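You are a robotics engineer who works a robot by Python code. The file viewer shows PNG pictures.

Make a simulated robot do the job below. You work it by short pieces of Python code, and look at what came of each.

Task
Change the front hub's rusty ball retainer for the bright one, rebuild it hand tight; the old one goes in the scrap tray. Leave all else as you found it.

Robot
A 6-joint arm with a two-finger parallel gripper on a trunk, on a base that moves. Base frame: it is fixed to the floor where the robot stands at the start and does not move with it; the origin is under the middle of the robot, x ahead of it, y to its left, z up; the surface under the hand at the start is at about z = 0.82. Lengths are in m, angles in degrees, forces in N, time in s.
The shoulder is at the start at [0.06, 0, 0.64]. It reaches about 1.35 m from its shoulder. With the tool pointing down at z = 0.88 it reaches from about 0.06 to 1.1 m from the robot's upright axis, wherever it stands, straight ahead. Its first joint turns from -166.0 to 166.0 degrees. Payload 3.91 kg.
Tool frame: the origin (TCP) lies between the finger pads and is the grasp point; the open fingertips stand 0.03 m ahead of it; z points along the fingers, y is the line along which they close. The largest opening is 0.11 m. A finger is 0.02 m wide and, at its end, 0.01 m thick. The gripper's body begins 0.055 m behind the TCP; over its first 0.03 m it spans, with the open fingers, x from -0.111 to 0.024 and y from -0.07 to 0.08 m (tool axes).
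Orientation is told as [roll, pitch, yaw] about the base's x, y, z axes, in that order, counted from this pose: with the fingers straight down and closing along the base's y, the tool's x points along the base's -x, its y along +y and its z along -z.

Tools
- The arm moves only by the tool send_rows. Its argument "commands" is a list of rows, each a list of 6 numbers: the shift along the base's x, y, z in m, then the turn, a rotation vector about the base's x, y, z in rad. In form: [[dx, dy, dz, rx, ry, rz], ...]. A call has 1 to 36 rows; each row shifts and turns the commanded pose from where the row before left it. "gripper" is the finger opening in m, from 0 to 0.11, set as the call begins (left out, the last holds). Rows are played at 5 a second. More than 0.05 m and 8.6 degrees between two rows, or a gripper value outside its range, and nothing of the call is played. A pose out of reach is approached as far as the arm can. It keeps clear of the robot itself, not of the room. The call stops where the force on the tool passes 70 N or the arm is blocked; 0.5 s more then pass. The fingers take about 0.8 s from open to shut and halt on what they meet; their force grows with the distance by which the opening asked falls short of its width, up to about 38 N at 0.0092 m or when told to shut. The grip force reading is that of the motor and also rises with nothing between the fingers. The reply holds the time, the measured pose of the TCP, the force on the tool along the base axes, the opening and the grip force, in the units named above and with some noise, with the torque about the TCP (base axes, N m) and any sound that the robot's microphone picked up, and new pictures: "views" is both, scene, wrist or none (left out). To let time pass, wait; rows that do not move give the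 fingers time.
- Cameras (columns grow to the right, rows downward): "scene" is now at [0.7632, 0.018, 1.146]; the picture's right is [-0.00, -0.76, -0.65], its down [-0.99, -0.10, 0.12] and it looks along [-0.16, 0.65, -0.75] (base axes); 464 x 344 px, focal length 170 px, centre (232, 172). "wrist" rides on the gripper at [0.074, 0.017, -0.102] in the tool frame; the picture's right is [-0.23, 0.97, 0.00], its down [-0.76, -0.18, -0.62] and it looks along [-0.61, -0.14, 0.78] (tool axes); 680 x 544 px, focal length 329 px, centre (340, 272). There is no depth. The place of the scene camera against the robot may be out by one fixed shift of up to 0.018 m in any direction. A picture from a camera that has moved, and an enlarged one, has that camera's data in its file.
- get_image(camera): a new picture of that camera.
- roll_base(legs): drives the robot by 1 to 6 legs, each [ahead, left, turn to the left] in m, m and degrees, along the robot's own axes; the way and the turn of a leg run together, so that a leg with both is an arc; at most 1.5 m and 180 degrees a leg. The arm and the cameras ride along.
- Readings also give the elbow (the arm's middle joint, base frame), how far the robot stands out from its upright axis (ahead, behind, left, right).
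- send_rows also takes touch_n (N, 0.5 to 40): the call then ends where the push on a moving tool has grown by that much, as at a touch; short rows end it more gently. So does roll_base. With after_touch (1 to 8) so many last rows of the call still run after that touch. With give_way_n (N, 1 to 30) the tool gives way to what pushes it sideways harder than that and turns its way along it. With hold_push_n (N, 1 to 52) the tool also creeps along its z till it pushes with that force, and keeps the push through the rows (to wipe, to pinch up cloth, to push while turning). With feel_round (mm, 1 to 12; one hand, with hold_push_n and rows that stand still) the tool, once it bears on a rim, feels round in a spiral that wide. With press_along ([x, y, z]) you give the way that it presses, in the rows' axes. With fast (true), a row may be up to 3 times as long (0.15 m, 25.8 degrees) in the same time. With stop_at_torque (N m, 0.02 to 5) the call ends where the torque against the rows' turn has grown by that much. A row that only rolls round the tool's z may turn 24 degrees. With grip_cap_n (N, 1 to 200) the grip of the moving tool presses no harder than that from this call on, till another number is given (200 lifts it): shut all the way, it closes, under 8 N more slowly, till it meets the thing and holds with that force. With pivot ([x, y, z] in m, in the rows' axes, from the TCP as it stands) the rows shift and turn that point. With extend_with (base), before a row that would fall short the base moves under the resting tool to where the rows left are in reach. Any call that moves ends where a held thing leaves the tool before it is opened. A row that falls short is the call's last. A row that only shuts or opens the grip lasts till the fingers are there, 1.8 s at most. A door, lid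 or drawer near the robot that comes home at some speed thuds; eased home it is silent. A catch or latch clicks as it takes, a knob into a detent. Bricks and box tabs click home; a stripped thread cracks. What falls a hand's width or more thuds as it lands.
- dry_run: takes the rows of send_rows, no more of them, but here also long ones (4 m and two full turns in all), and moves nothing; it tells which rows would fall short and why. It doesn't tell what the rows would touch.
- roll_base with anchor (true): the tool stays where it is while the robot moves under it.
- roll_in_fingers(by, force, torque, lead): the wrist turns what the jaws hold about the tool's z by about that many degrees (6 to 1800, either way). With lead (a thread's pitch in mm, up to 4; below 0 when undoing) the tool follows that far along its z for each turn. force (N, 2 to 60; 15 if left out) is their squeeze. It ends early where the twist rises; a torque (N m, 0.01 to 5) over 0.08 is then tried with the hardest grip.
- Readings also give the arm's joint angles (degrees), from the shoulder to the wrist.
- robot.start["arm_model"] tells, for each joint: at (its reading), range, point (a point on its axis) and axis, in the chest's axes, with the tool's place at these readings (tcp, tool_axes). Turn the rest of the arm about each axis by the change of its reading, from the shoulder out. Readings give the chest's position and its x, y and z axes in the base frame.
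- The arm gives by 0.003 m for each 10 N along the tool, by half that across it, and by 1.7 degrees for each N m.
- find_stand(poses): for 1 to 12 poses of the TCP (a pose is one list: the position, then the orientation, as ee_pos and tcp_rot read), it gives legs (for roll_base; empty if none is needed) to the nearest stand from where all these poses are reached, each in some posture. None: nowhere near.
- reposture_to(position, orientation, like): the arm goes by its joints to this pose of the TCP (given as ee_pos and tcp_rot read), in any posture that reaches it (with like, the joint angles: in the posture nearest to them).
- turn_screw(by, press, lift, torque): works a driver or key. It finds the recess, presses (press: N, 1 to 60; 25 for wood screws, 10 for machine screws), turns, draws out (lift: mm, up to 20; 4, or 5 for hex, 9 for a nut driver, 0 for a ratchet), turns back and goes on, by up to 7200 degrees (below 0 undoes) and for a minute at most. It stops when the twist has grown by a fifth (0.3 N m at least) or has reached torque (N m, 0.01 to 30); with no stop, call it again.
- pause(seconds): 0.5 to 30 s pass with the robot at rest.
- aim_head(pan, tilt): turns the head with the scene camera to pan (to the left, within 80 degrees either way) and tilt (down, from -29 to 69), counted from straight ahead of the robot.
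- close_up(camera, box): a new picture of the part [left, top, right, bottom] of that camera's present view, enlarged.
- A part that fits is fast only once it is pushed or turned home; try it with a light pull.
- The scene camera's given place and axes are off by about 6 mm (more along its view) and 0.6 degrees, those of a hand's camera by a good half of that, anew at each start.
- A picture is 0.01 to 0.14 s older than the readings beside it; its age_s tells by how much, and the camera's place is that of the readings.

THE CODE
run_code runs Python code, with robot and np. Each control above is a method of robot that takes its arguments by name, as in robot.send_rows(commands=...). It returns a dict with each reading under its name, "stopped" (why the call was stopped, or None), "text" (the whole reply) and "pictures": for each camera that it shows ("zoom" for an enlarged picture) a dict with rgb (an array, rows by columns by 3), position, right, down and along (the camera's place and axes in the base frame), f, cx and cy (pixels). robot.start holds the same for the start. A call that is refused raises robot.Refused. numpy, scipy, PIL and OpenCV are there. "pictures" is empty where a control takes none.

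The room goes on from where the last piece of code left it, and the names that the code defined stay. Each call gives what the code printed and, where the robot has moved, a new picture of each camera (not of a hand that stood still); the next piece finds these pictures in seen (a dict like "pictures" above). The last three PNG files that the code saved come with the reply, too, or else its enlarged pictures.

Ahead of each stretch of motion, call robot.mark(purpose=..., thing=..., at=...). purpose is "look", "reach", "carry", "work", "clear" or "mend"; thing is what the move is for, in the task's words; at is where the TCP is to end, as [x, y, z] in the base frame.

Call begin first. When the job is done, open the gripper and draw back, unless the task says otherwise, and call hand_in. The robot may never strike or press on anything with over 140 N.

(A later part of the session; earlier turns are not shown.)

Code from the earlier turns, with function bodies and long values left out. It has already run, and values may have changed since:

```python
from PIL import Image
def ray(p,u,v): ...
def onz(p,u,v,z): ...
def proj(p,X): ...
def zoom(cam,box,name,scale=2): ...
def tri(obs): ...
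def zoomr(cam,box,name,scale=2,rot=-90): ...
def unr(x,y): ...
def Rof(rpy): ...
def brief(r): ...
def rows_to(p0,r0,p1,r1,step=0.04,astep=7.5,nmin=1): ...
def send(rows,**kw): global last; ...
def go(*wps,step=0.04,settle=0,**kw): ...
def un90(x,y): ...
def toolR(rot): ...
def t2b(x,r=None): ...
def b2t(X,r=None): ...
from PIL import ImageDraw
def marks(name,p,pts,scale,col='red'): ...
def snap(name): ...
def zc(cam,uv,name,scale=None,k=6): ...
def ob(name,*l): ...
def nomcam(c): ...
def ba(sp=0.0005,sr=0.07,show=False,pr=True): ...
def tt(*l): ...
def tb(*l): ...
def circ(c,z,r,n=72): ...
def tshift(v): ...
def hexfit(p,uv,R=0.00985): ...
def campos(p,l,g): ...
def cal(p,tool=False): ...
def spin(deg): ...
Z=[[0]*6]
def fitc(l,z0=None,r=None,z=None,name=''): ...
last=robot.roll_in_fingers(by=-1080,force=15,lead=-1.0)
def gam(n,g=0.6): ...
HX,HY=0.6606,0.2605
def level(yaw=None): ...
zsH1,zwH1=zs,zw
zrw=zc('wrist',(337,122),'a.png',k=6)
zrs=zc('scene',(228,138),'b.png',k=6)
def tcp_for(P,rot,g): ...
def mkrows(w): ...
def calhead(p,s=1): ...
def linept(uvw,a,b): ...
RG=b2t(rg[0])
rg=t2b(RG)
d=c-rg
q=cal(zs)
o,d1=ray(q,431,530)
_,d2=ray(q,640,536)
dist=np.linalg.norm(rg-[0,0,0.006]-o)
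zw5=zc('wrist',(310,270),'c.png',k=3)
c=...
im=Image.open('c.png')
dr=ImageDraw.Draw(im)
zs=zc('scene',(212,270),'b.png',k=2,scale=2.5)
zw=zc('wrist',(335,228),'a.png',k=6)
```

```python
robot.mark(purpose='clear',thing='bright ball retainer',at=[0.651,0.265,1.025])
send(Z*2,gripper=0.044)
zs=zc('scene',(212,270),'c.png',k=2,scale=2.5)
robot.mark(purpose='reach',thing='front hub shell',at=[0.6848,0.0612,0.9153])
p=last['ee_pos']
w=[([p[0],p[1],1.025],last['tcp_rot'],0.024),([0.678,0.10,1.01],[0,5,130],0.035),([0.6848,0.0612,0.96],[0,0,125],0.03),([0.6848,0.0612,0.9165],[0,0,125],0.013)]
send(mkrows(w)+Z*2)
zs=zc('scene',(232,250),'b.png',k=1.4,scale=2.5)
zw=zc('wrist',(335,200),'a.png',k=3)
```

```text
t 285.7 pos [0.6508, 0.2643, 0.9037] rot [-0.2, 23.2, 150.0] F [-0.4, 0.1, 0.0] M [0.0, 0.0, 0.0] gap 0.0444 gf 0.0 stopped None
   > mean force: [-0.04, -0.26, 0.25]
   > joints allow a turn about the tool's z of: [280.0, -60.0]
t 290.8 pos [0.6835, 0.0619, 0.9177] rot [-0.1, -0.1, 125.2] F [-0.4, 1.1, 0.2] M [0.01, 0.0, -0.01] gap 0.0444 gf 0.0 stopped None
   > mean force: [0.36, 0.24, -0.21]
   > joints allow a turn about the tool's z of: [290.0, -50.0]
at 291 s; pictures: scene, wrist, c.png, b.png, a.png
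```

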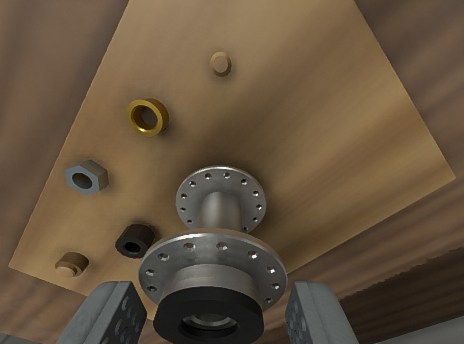

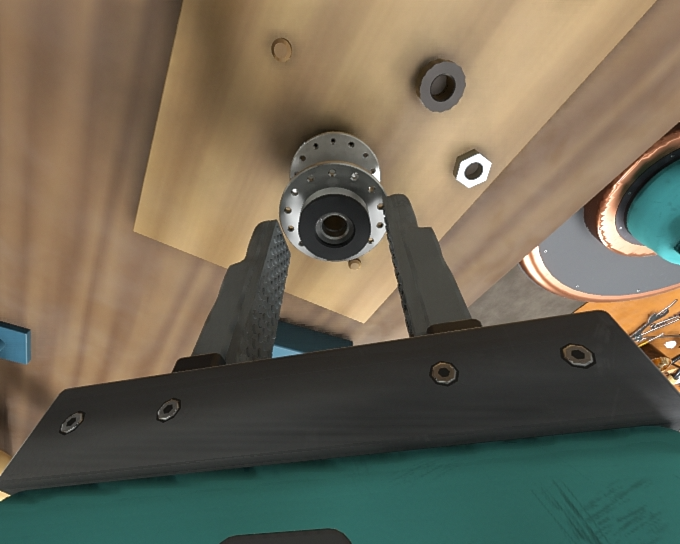

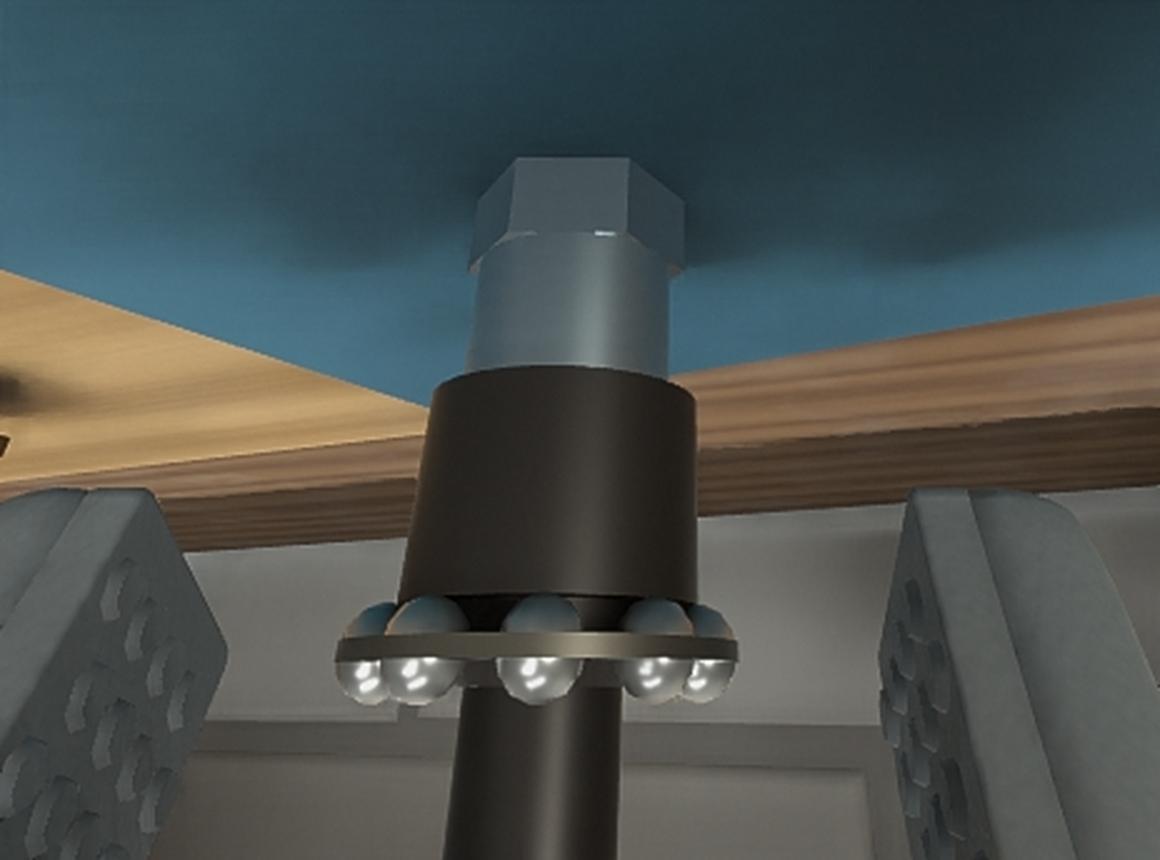

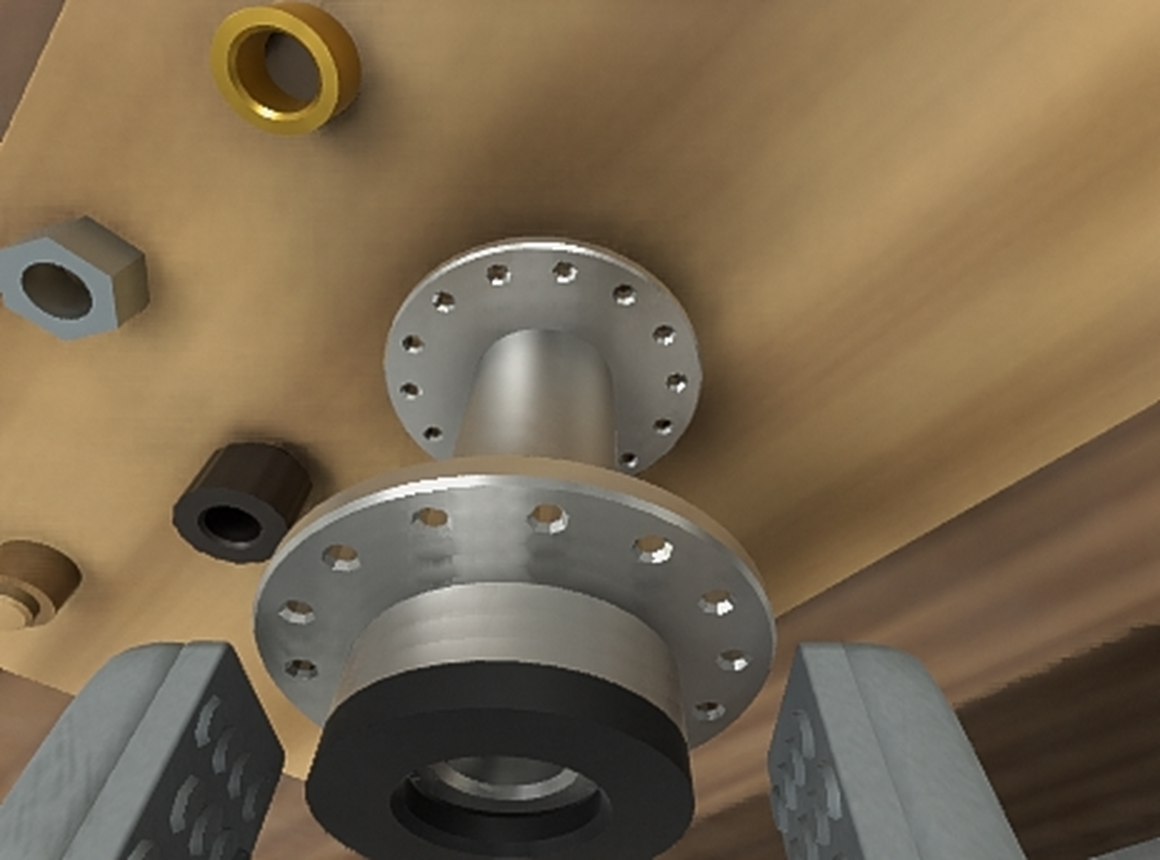

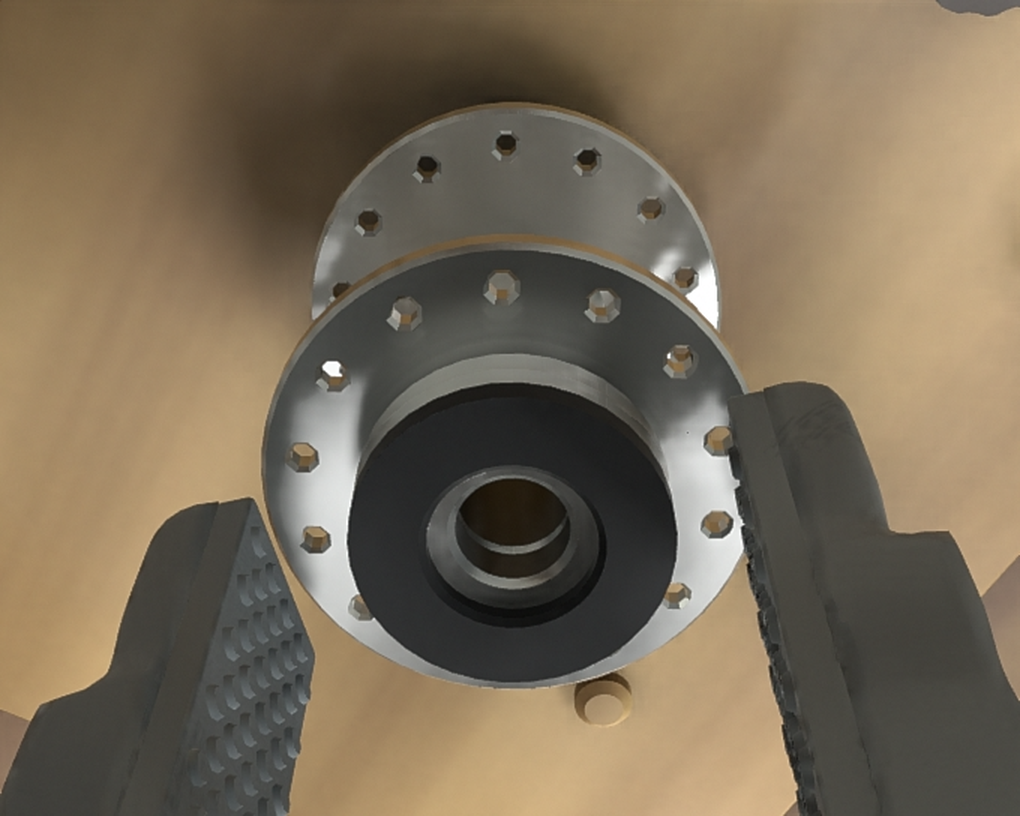

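```python
c=fitc([(zw,[(513,396),(348,540),(678,540),(513,682),(397,641),(630,641),(400,437),(626,437)]),(zs,[(500,708),(306,800),(694,810),(340,845),(665,850)])],z0=0.894,name='cap top')
d=c-np.array(last['ee_pos'])+[0,0,0.0212];print(d);assert np.abs(d).max()<0.004
send([list(d)+level()]+Z*6,gripper=0,grip_cap_n=25)
robot.mark(purpose='carry',thing='front hub shell',at=[HX,HY,0.9636])
p=last['ee_pos']
w=[([p[0],p[1],0.95],[0,0,125.1],0.015),([0.675,0.14,1.075],[0,0,125.1],0.035),([HX,HY,1.078],[0,0,125.1],0.03),([HX,HY,1.069],[0,0,125.1],0.005)]
send(mkrows(w)+Z*2)
zs=zc('scene',(226,180),'b.png',k=2.6,scale=2.5)
zw=zc('wrist',(335,180),'a.png',k=3)
```

```text
cap top base [0.6838 0.0597 0.8941] r 0.0155 rel [ 0.0003 -0.0022 -0.0236] tool [0.0021 0.001  0.0236] err 0.0002
[ 0.00034381 -0.00222636 -0.00244761]
t 292.3 pos [0.6841, 0.0597, 0.915] rot [0.0, -0.2, 125.2] F [0.5, 0.3, 0.2] M [0.06, 0.02, 0.01] gap 0.0301 gf 22.7 stopped None
   > mean force: [0.17, -0.04, 0.55]
   > joints allow a turn about the tool's z of: [290.0, -50.0]
t 296.7 pos [0.6615, 0.2612, 1.0687] rot [0.2, -0.2, 125.1] F [-0.5, 0.0, -0.3] M [-0.02, -0.03, 0.0] gap 0.0301 gf 23.0 stopped None
   > mean force: [-0.12, 0.5, -1.09]
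   > joints allow a turn about the tool's z of: [270.0, -70.0]
at 297 s; pictures: scene, wrist, b.png, a.png
```

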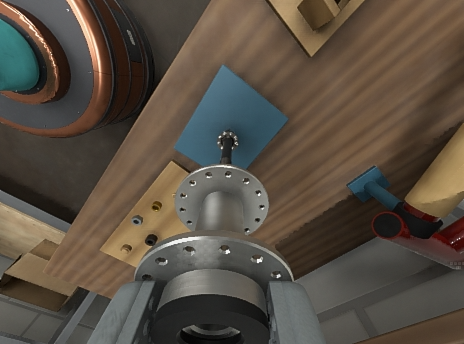

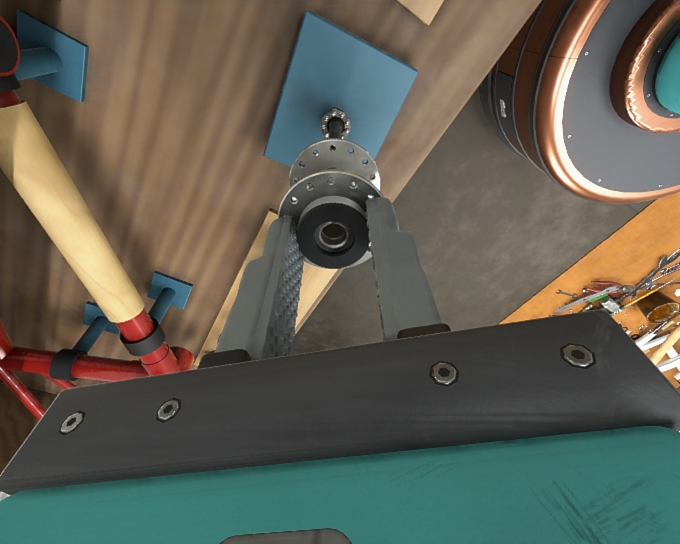

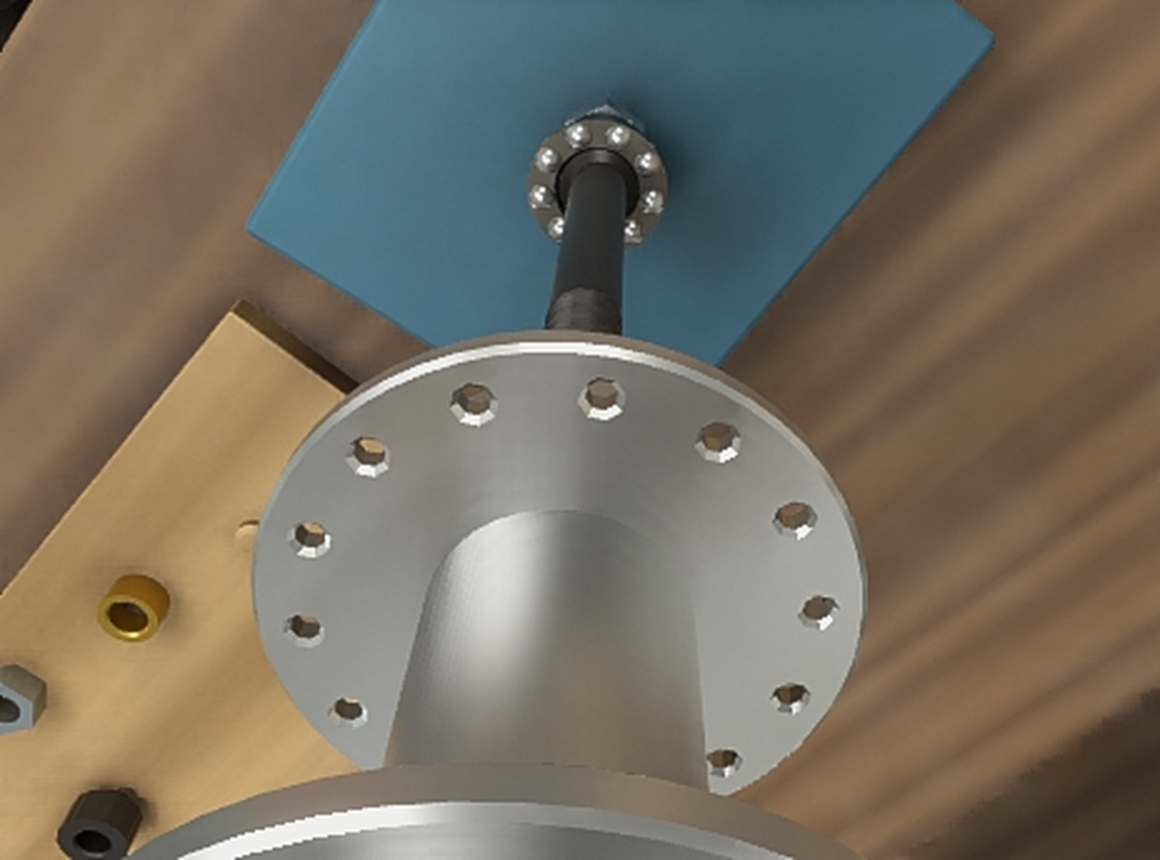

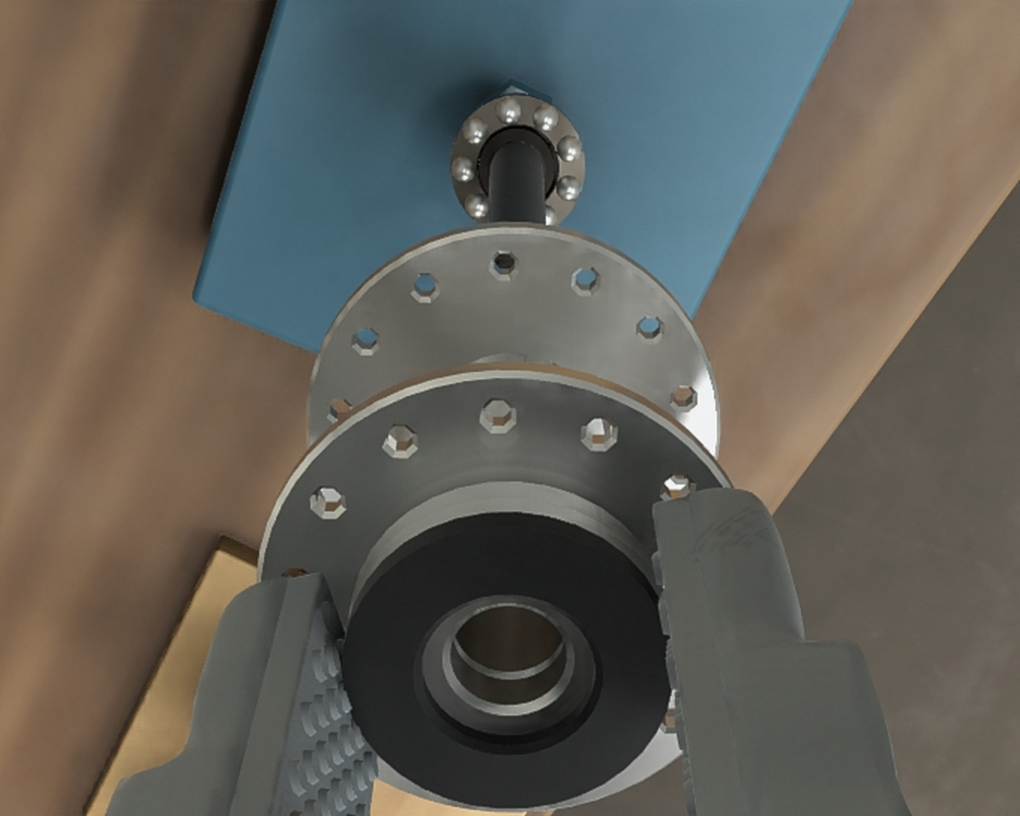

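```python
a=fitc([(zw,[(518,94),(451,165),(586,165),(478,220),(560,219),(470,116),(566,116)]),(zs,[(598,119),(528,186),(668,186),(553,238),(638,241),(549,138),(647,138)])],z0=0.879,name='retainer')
b=fitc([(zw,[(513,227),(307,430),(720,430),(370,284),(657,284)]),(zs,[(560,342),(252,585),(867,595),(330,735),(775,755),(340,405),(780,411)])],z0=0.995,name='lower flange')
c=fitc([(zw,[(508,526),(343,665),(508,808),(392,768),(626,766),(395,564),(621,564)])],r=0.0155,z0=1.047,name='cap')
print('at lift-off:')
a0=fitc([(zrw,[(510,280),(380,415),(639,415),(425,521),(600,517),(415,322),(605,322)]),(zrs,[(466,230),(343,348),(589,348),(380,438),(545,446),(380,262),(552,264)])],z0=0.88,name='rusty')
b0=fitc([(zwH1,[(508,290),(337,455),(680,455),(390,336),(628,337)]),(zsH1,[(547,308),(383,438),(711,443),(420,513),(665,526),(430,342),(664,346)])],z0=1.006,name='lower flange')
print('now',(a-b).round(4),'then',(a0-b0).round(4))
```

```text
retainer base [0.6607 0.2602 0.8798] r 0.0121 rel [-0.0008 -0.001  -0.1889] tool [0.001  0.0006 0.1889] err 0.0002
lower flange base [0.6608 0.2613 0.9948] r 0.025 rel [-0.0007  0.0001 -0.0739] tool [-0.0002  0.0002  0.0739] err 0.0005
cap base [0.6614 0.261  1.0483] r 0.0155 rel [-0.0001 -0.0002 -0.0204] tool [0.0002 0.0002 0.0204] err 0.0001
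at lift-off:
rusty base [0.6606 0.2605 0.879 ] r 0.0122 rel [-0.001  -0.0009 -0.2008] tool [0.0006 0.001  0.2008] err 0.0001
lower flange base [0.6613 0.2613 1.0046] r 0.025 rel [-0.0003 -0.0001 -0.0752] tool [0.     0.0002 0.0752] err 0.0004
now [-1.00e-04 -1.10e-03 -1.15e-01] then [-0.0006 -0.0008 -0.1257]
at 297 s; pictures: none, as the robot has not moved
```

```python
send([[-0.0001,-0.0008,-0.001,0,0,0]]+[[0,0,-0.003,0,0,0]]*6+[[0,0,-0.005,0,0,0]]*16+[[0,0,-0.0015,0,0,0]]*8,touch_n=5)
zs=zc('scene',(232,250),'b.png',k=1.4,scale=2.5)
zw=zc('wrist',(335,228),'a.png',k=3.5)
```

```text
t 303.1 pos [0.6619, 0.2601, 0.9626] rot [0.2, -0.2, 125.1] F [-1.3, -0.4, -1.3] M [0.0, 0.01, 0.01] gap 0.0301 gf 23.6 stopped stopped in row 30: the force on the tool changed by as much as was asked; the commanded pose now lies on the row's line, as far along as the tool got
   > joints allow a turn about the tool's z of: [270.0, -70.0]
   > stopped in row 30: the force on the tool changed by as much as was asked; the commanded pose now lies on the row's line, as far along as the tool got
at 303 s; pictures: scene, wrist, b.png, a.png
```

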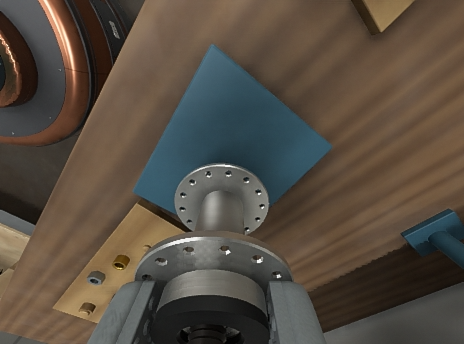

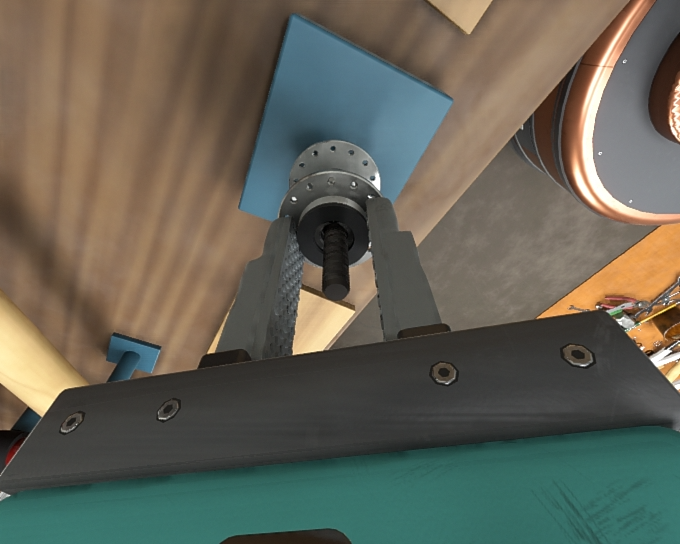

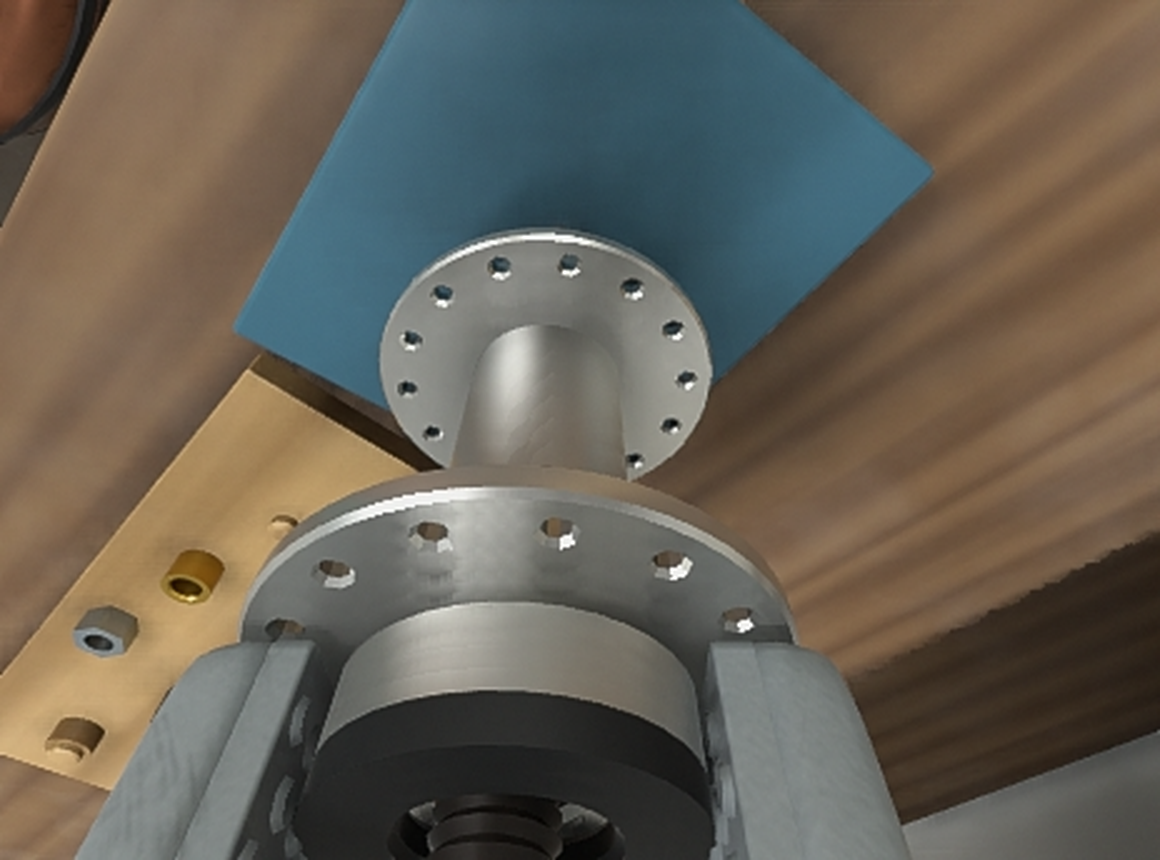

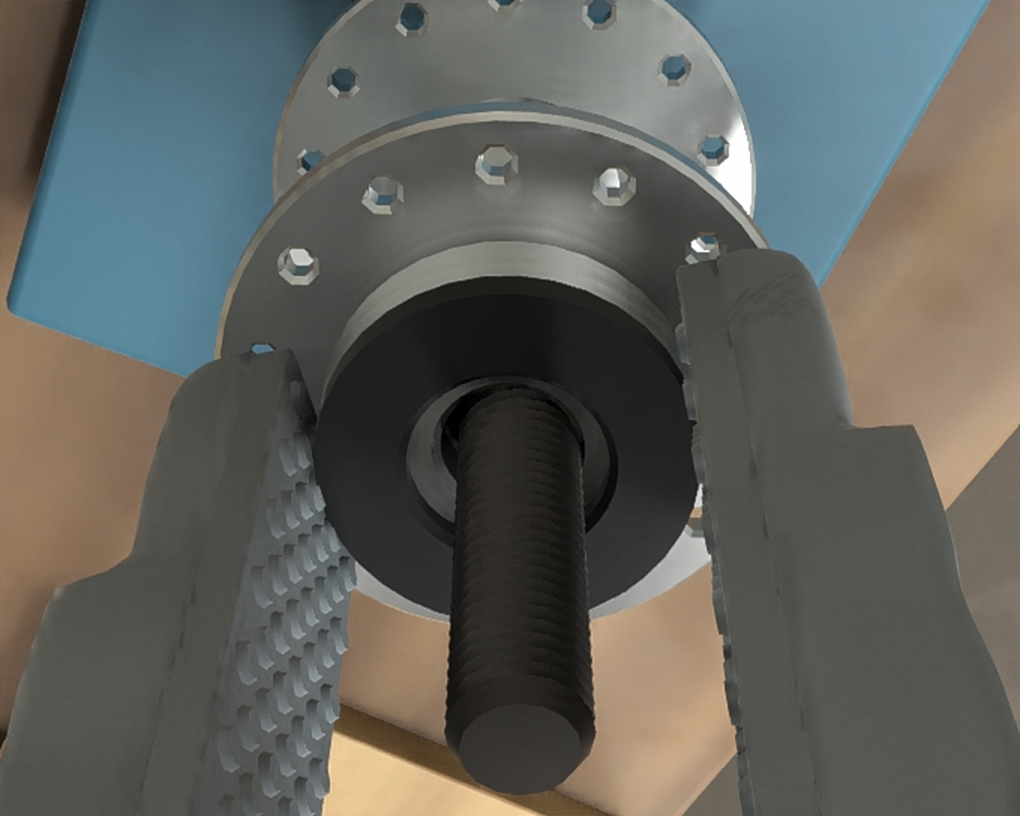

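```python
send([list(tshift([0.0002,0.0010,0.0005]))+[0,0,0]]+Z)
robot.mark(purpose='clear',thing='front hub shell',at=[HX,HY,1.025])
send(Z*2,gripper=0.04)
zsS=zc('scene',(232,250),'d.png',k=1.4,scale=2.5)
zwS=zc('wrist',(335,228),'c.png',k=3.5)
robot.mark(purpose='reach',thing='front hub cone',at=[0.6555,0.0,0.8625])
p=last['ee_pos']
w=[([p[0],p[1],1.025],last['tcp_rot'],0.02),([0.657,0.06,1.0],[0,0,138],0.04),([0.6555,0.0,0.90],[0,0,140],0.035),([0.6555,0.0,0.8635],[0,0,140],0.012)]
send(mkrows(w)+Z*2)
zs=zc('scene',(232,250),'b.png',k=1.4,scale=2.5);gam('b.png',.7)
zw=zc('wrist',(335,228),'a.png',k=4.5);gam('a.png',.7)
```

```text
t 303.6 pos [0.661, 0.2605, 0.9635] rot [0.1, 0.1, 125.3] F [0.5, 0.9, 1.8] M [-0.02, -0.05, 0.02] gap 0.0301 gf 23.2 stopped None
   > joints allow a turn about the tool's z of: [270.0, -70.0]
t 304.4 pos [0.6608, 0.2608, 0.9629] rot [0.2, -0.1, 124.6] F [0.5, 0.5, 1.1] M [0.01, 0.03, -0.04] gap 0.0401 gf 0.0 stopped None
   > mean force: [0.08, 0.0, 0.84]
   > joints allow a turn about the tool's z of: [270.0, -70.0]
t 310.0 pos [0.6539, -0.0011, 0.863] rot [-0.2, 0.3, 140.5] F [0.0, -0.4, 0.6] M [-0.02, 0.01, -0.03] gap 0.0401 gf 0.0 stopped None
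   > mean force: [0.08, 0.01, -0.33]
   > joints allow a turn about the tool's z of: [310.0, -30.0]
at 310 s; pictures: scene, wrist, c.png, b.png, a.png
```

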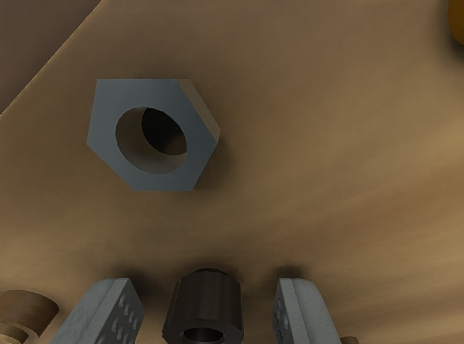

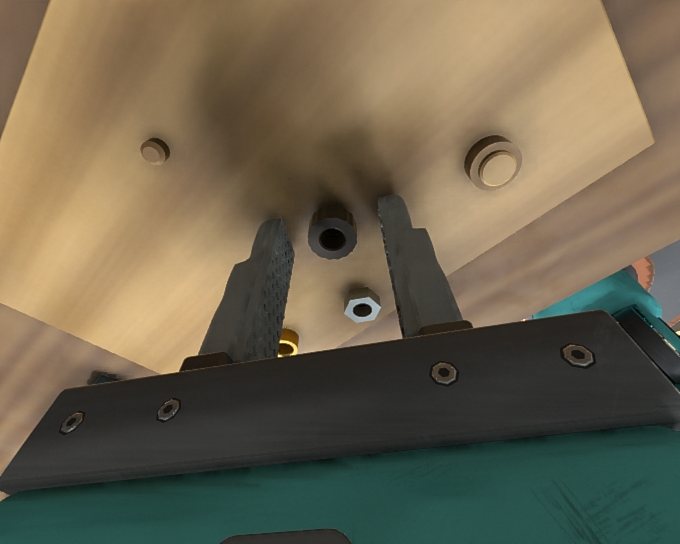

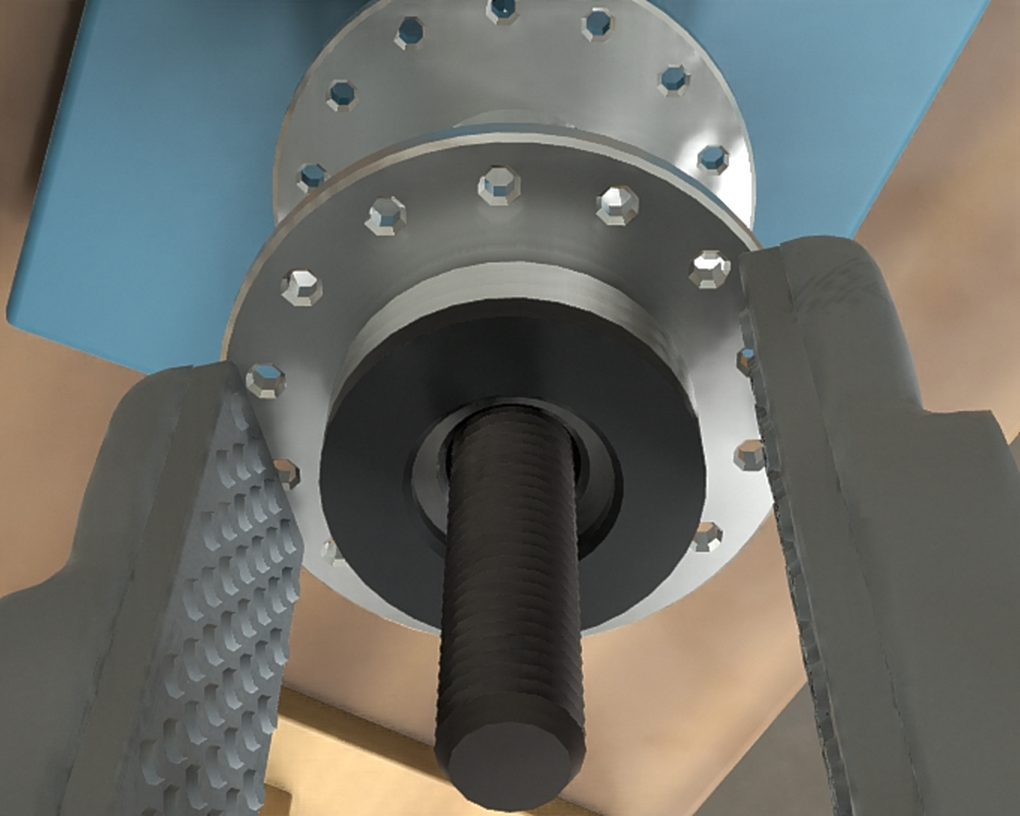

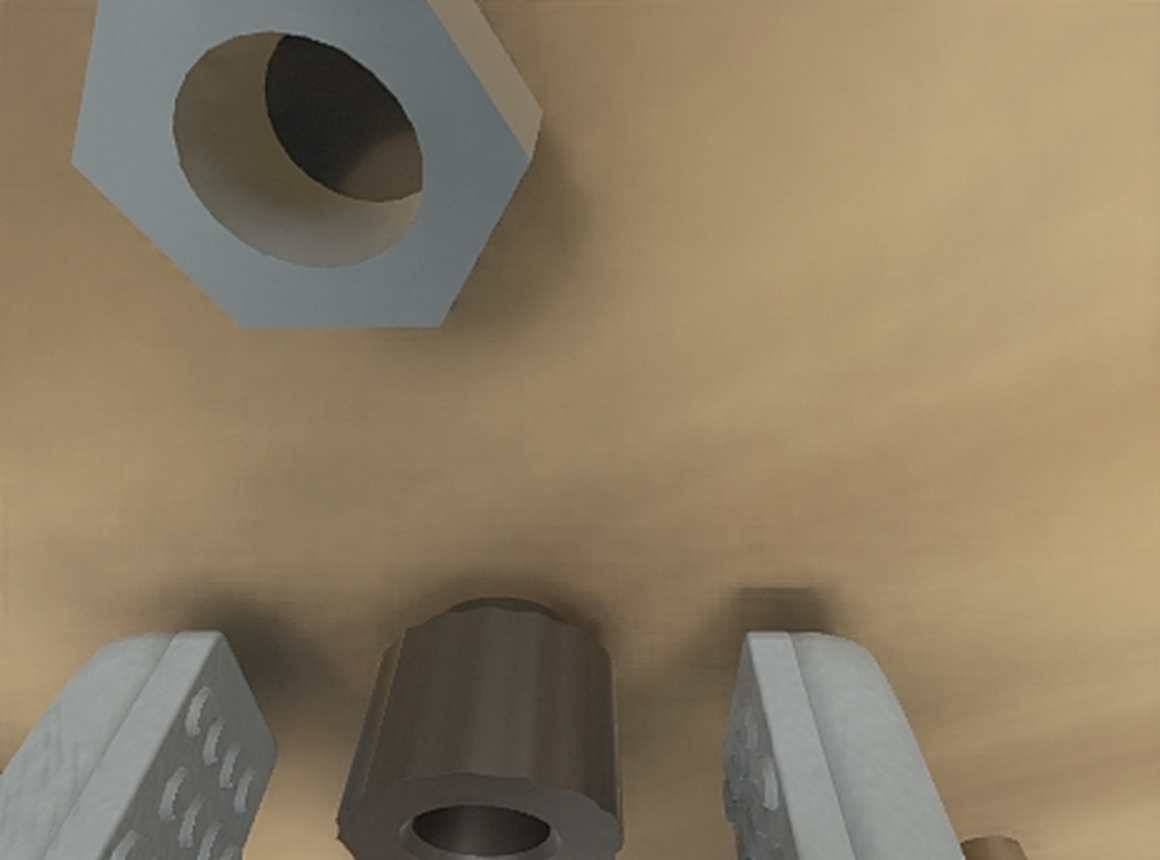

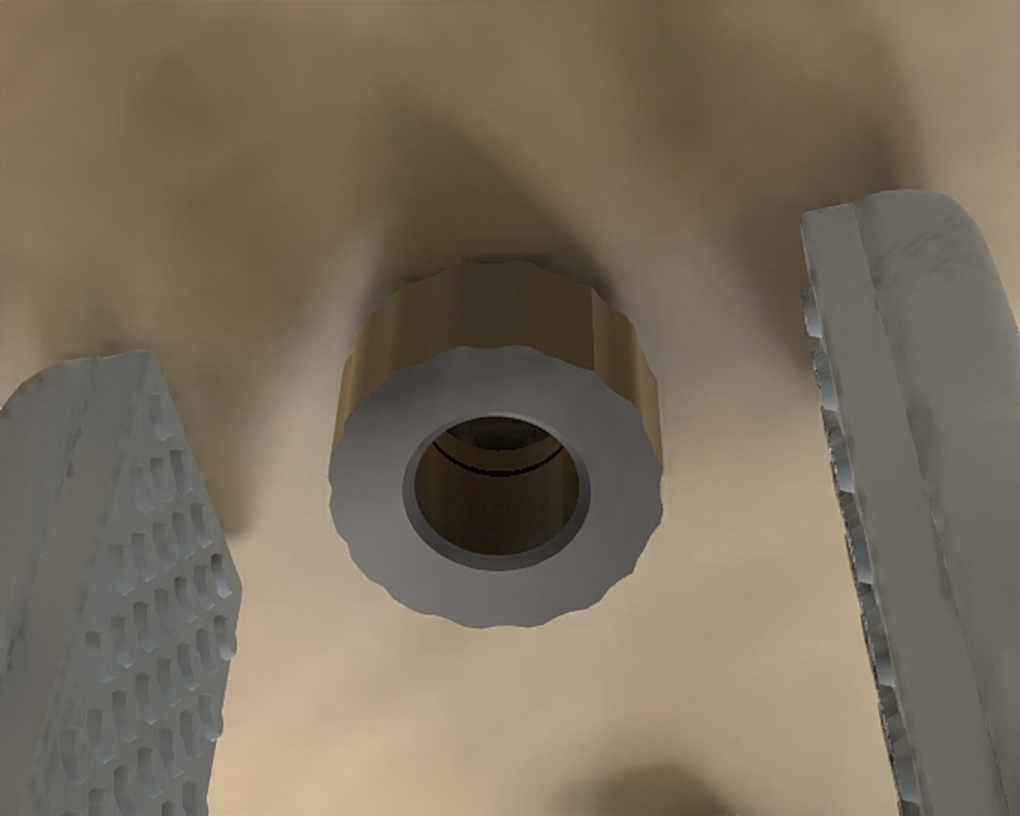

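```python
fitc([(zwS,[(513,314),(321,478),(706,480),(365,585),(660,588),(382,358),(645,360)])],r=0.0155,z0=0.942,name='cap after release')
print('axle top',fitc([(zwS,[(510,722),(448,768),(572,768),(510,812),(466,736),(554,736)])],r=0.004,z0=0.976))
c=fitc([(zw,[(497,411),(402,491),(591,491),(497,571),(430,434),(564,434),(430,548),(564,548)]),(zs,[(482,803),(402,832),(562,834)])],z0=0.842,name='cone hole')
d=c-np.array(last['ee_pos'])+[0,0,0.022];print(d);assert np.abs(d).max()<0.004
send([list(d)+level()]+Z*6,gripper=0,grip_cap_n=22,pivot=[0,0,-0.026])
robot.mark(purpose='carry',thing='front hub cone',at=[HX,HY,0.982])
p=last['ee_pos']
w=[([p[0],p[1],0.895],[0,0,140],0.015),([0.657,0.09,1.025],[0,0,146],0.038),([HX,HY,1.032],[0,0,160],0.038),([HX,HY,1.017],[0,0,160],0.007)]
send(mkrows(w)+Z*2)
zs=zc('scene',(212,260),'b.png',k=2,scale=2.5);gam('b.png',.6)
zw=zc('wrist',(335,218),'a.png',k=4.5);gam('a.png',.6)
```

```text
cap after release base [0.6599 0.2614 0.9439] r 0.0155 rel [-0.0009  0.0006 -0.019 ] tool [-0.001   0.0003  0.019 ] err 0.0002
 base [0.66   0.2614 0.9765] r 0.004 rel [-0.0008  0.0006  0.0136] tool [-0.001   0.0003 -0.0136] err 0.0
axle top [0.66001426 0.26143653 0.97649083]
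cone hole base [ 6.542e-01 -6.000e-04  8.422e-01] r 0.0059 rel [ 0.0003  0.0005 -0.0208] tool [-0.0002 -0.0005  0.0208] err 0.0002
[0.00031681 0.00049515 0.00122115]
t 311.6 pos [0.6563, 0.0003, 0.8642] rot [0.0, -0.3, 140.5] F [0.5, -0.4, -0.7] M [-0.04, -0.02, -0.03] gap 0.0197 gf 21.8 stopped None
   > mean force: [-0.39, 0.06, 0.07]
   > joints allow a turn about the tool's z of: [310.0, -30.0]
t 316.6 pos [0.6602, 0.2599, 1.017] rot [0.0, 0.1, 159.7] F [0.4, -1.2, -0.2] M [-0.05, 0.01, -0.01] gap 0.0197 gf 22.2 stopped None
   > mean force: [0.02, 0.12, -0.52]
   > joints allow a turn about the tool's z of: [300.0, -30.0]
at 317 s; pictures: scene, wrist, b.png, a.png
```

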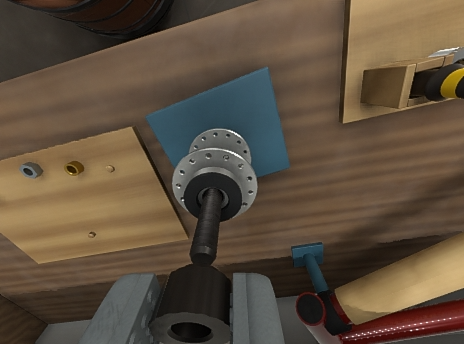

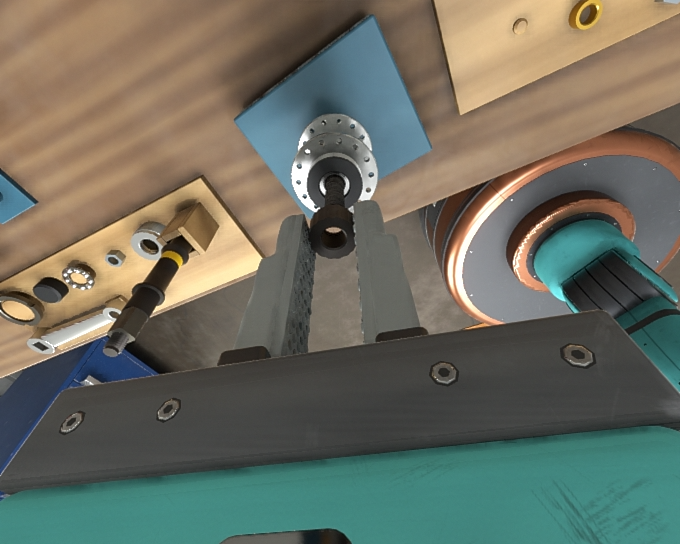

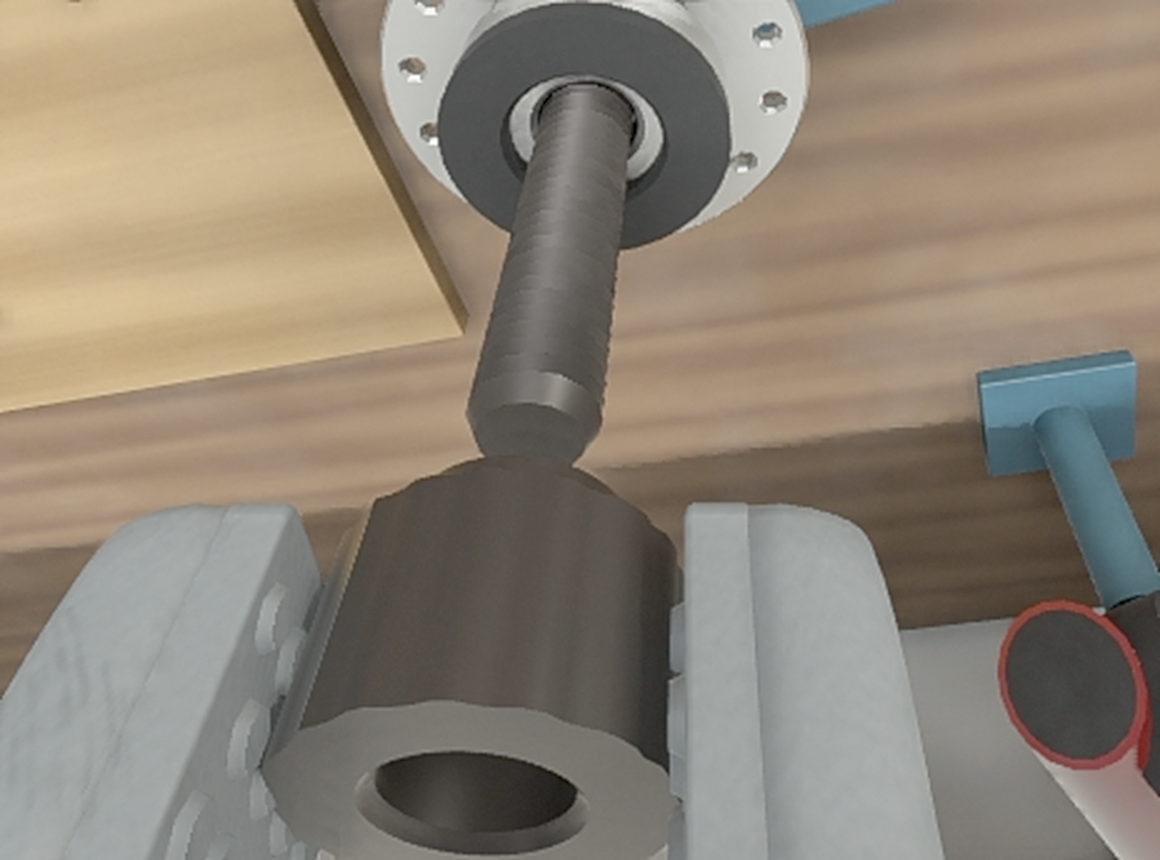

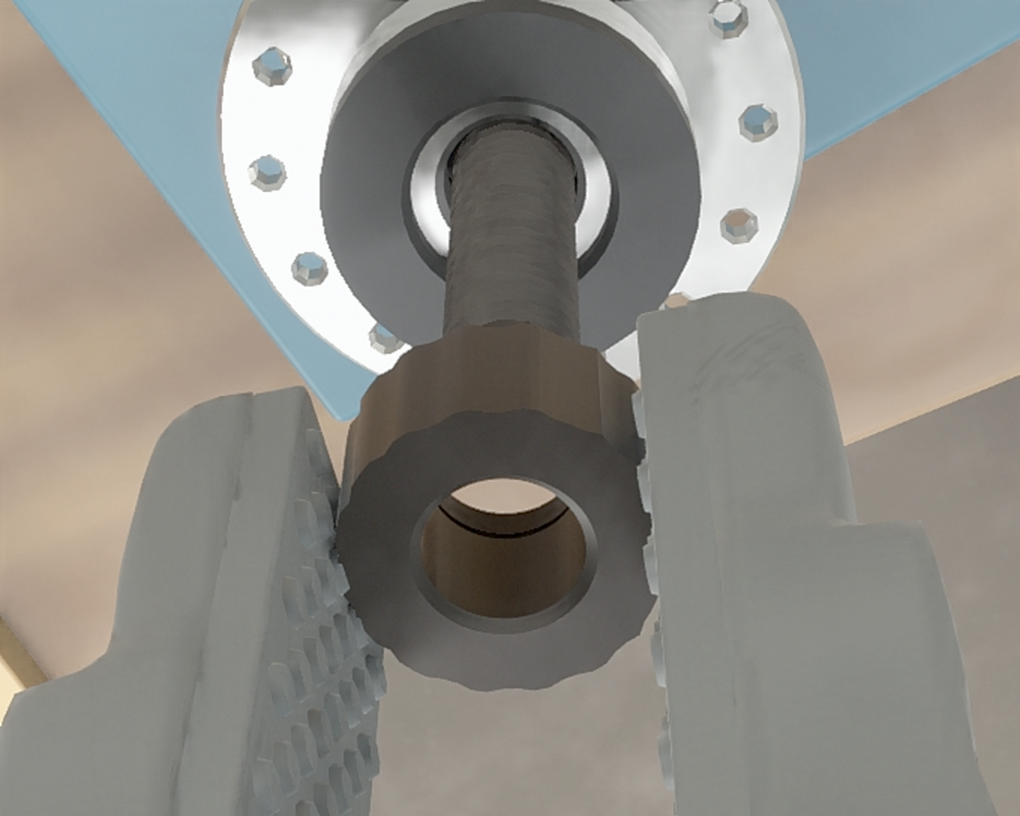

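```python
cap=fitc([(zw,[(511,10),(321,190),(701,190),(375,326),(648,326),(375,65),(647,65)]),(zs,[(585,9),(439,125),(731,135),(482,212),(690,217)])],z0=0.942,name='cap')
h=fitc([(zw,[(505,473),(411,553),(599,553),(505,634),(438,496),(572,496),(438,610),(572,610)]),(zs,[(465,749),(355,797),(588,810),(480,856)])],z0=0.995,name='cone hole')
o,d_=ray(cal(zs),535,440)
ax=fitc([(zs,[(535,403),(479,436),(591,443),(495,413),(575,416)])],r=0.004,z0=0.976,name='axle top (one view)')
ax=fitc([(zs,[(535,403),(479,436),(591,443),(495,413),(575,416)])],z=cap[2]+0.0337,name='axle top (z given)')
print((cap-h).round(4),(ax-h).round(4))
Image.open('d.png').save('c.png')
```

```text
cap base [0.6597 0.2601 0.9424] r 0.0156 rel [-0.0005  0.0002 -0.0746] tool [-0.0007  0.      0.0746] err 0.0004
cone hole base [0.6603 0.2597 0.9962] r 0.0059 rel [ 0.0001 -0.0002 -0.0208] tool [0.0001 0.0001 0.0208] err 0.0002
axle top (one view) base [0.6609 0.2595 0.9758] r 0.004 rel [ 0.0007 -0.0004 -0.0412] tool [0.0008 0.0001 0.0412] err 0.0001
axle top (z given) base [0.6606 0.2597 0.9761] r 0.004 rel [ 0.0004 -0.0002 -0.0409] tool [0.0003 0.     0.0409] err 0.0001
[-0.0006  0.0003 -0.0538] [ 0.0003 -0.     -0.0201]
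at 317 s; pictures: c.png
```

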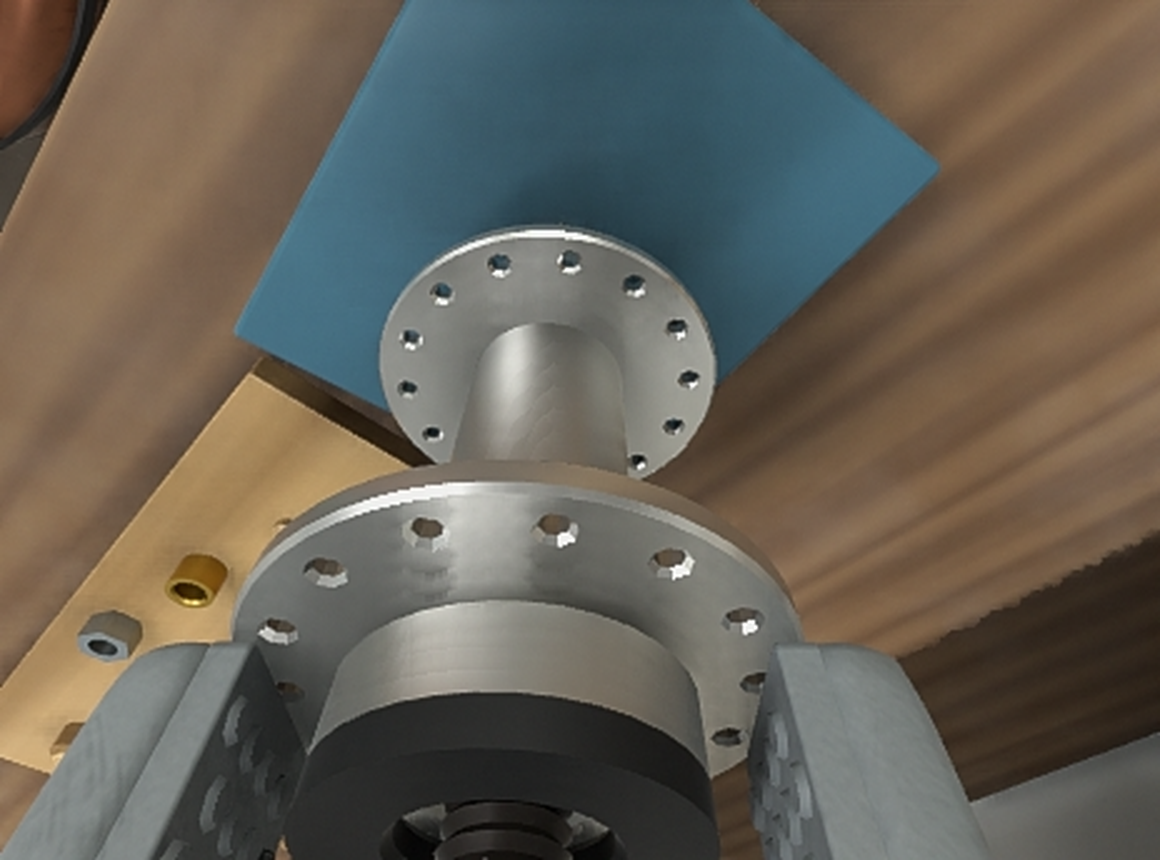

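```python
send([[0,0,-0.002,0,0,0]]*5+[[0,0,-0.004,0,0,0]]*5+[[0,0,-0.0015,0,0,0]]*9,touch_n=4)
zs=zc('scene',(212,260),'b.png',k=1.6,scale=2.5);gam('b.png',.6)
zw=zc('wrist',(335,228),'a.png',k=4.5);gam('a.png',.6)
```

```text
t 318.5 pos [0.6606, 0.2609, 1.0089] rot [0.0, 0.1, 159.7] F [0.9, 0.3, 0.4] M [-0.03, -0.01, 0.02] gap 0.0197 gf 22.3 stopped stopped in row 7: the force on the tool changed by as much as was asked; the commanded pose now lies on the row's line, as far along as the tool got
   > joints allow a turn about the tool's z of: [300.0, -30.0]
   > stopped in row 7: the force on the tool changed by as much as was asked; the commanded pose now lies on the row's line, as far along as the tool got
at 318 s; pictures: scene, wrist, b.png, a.png
```

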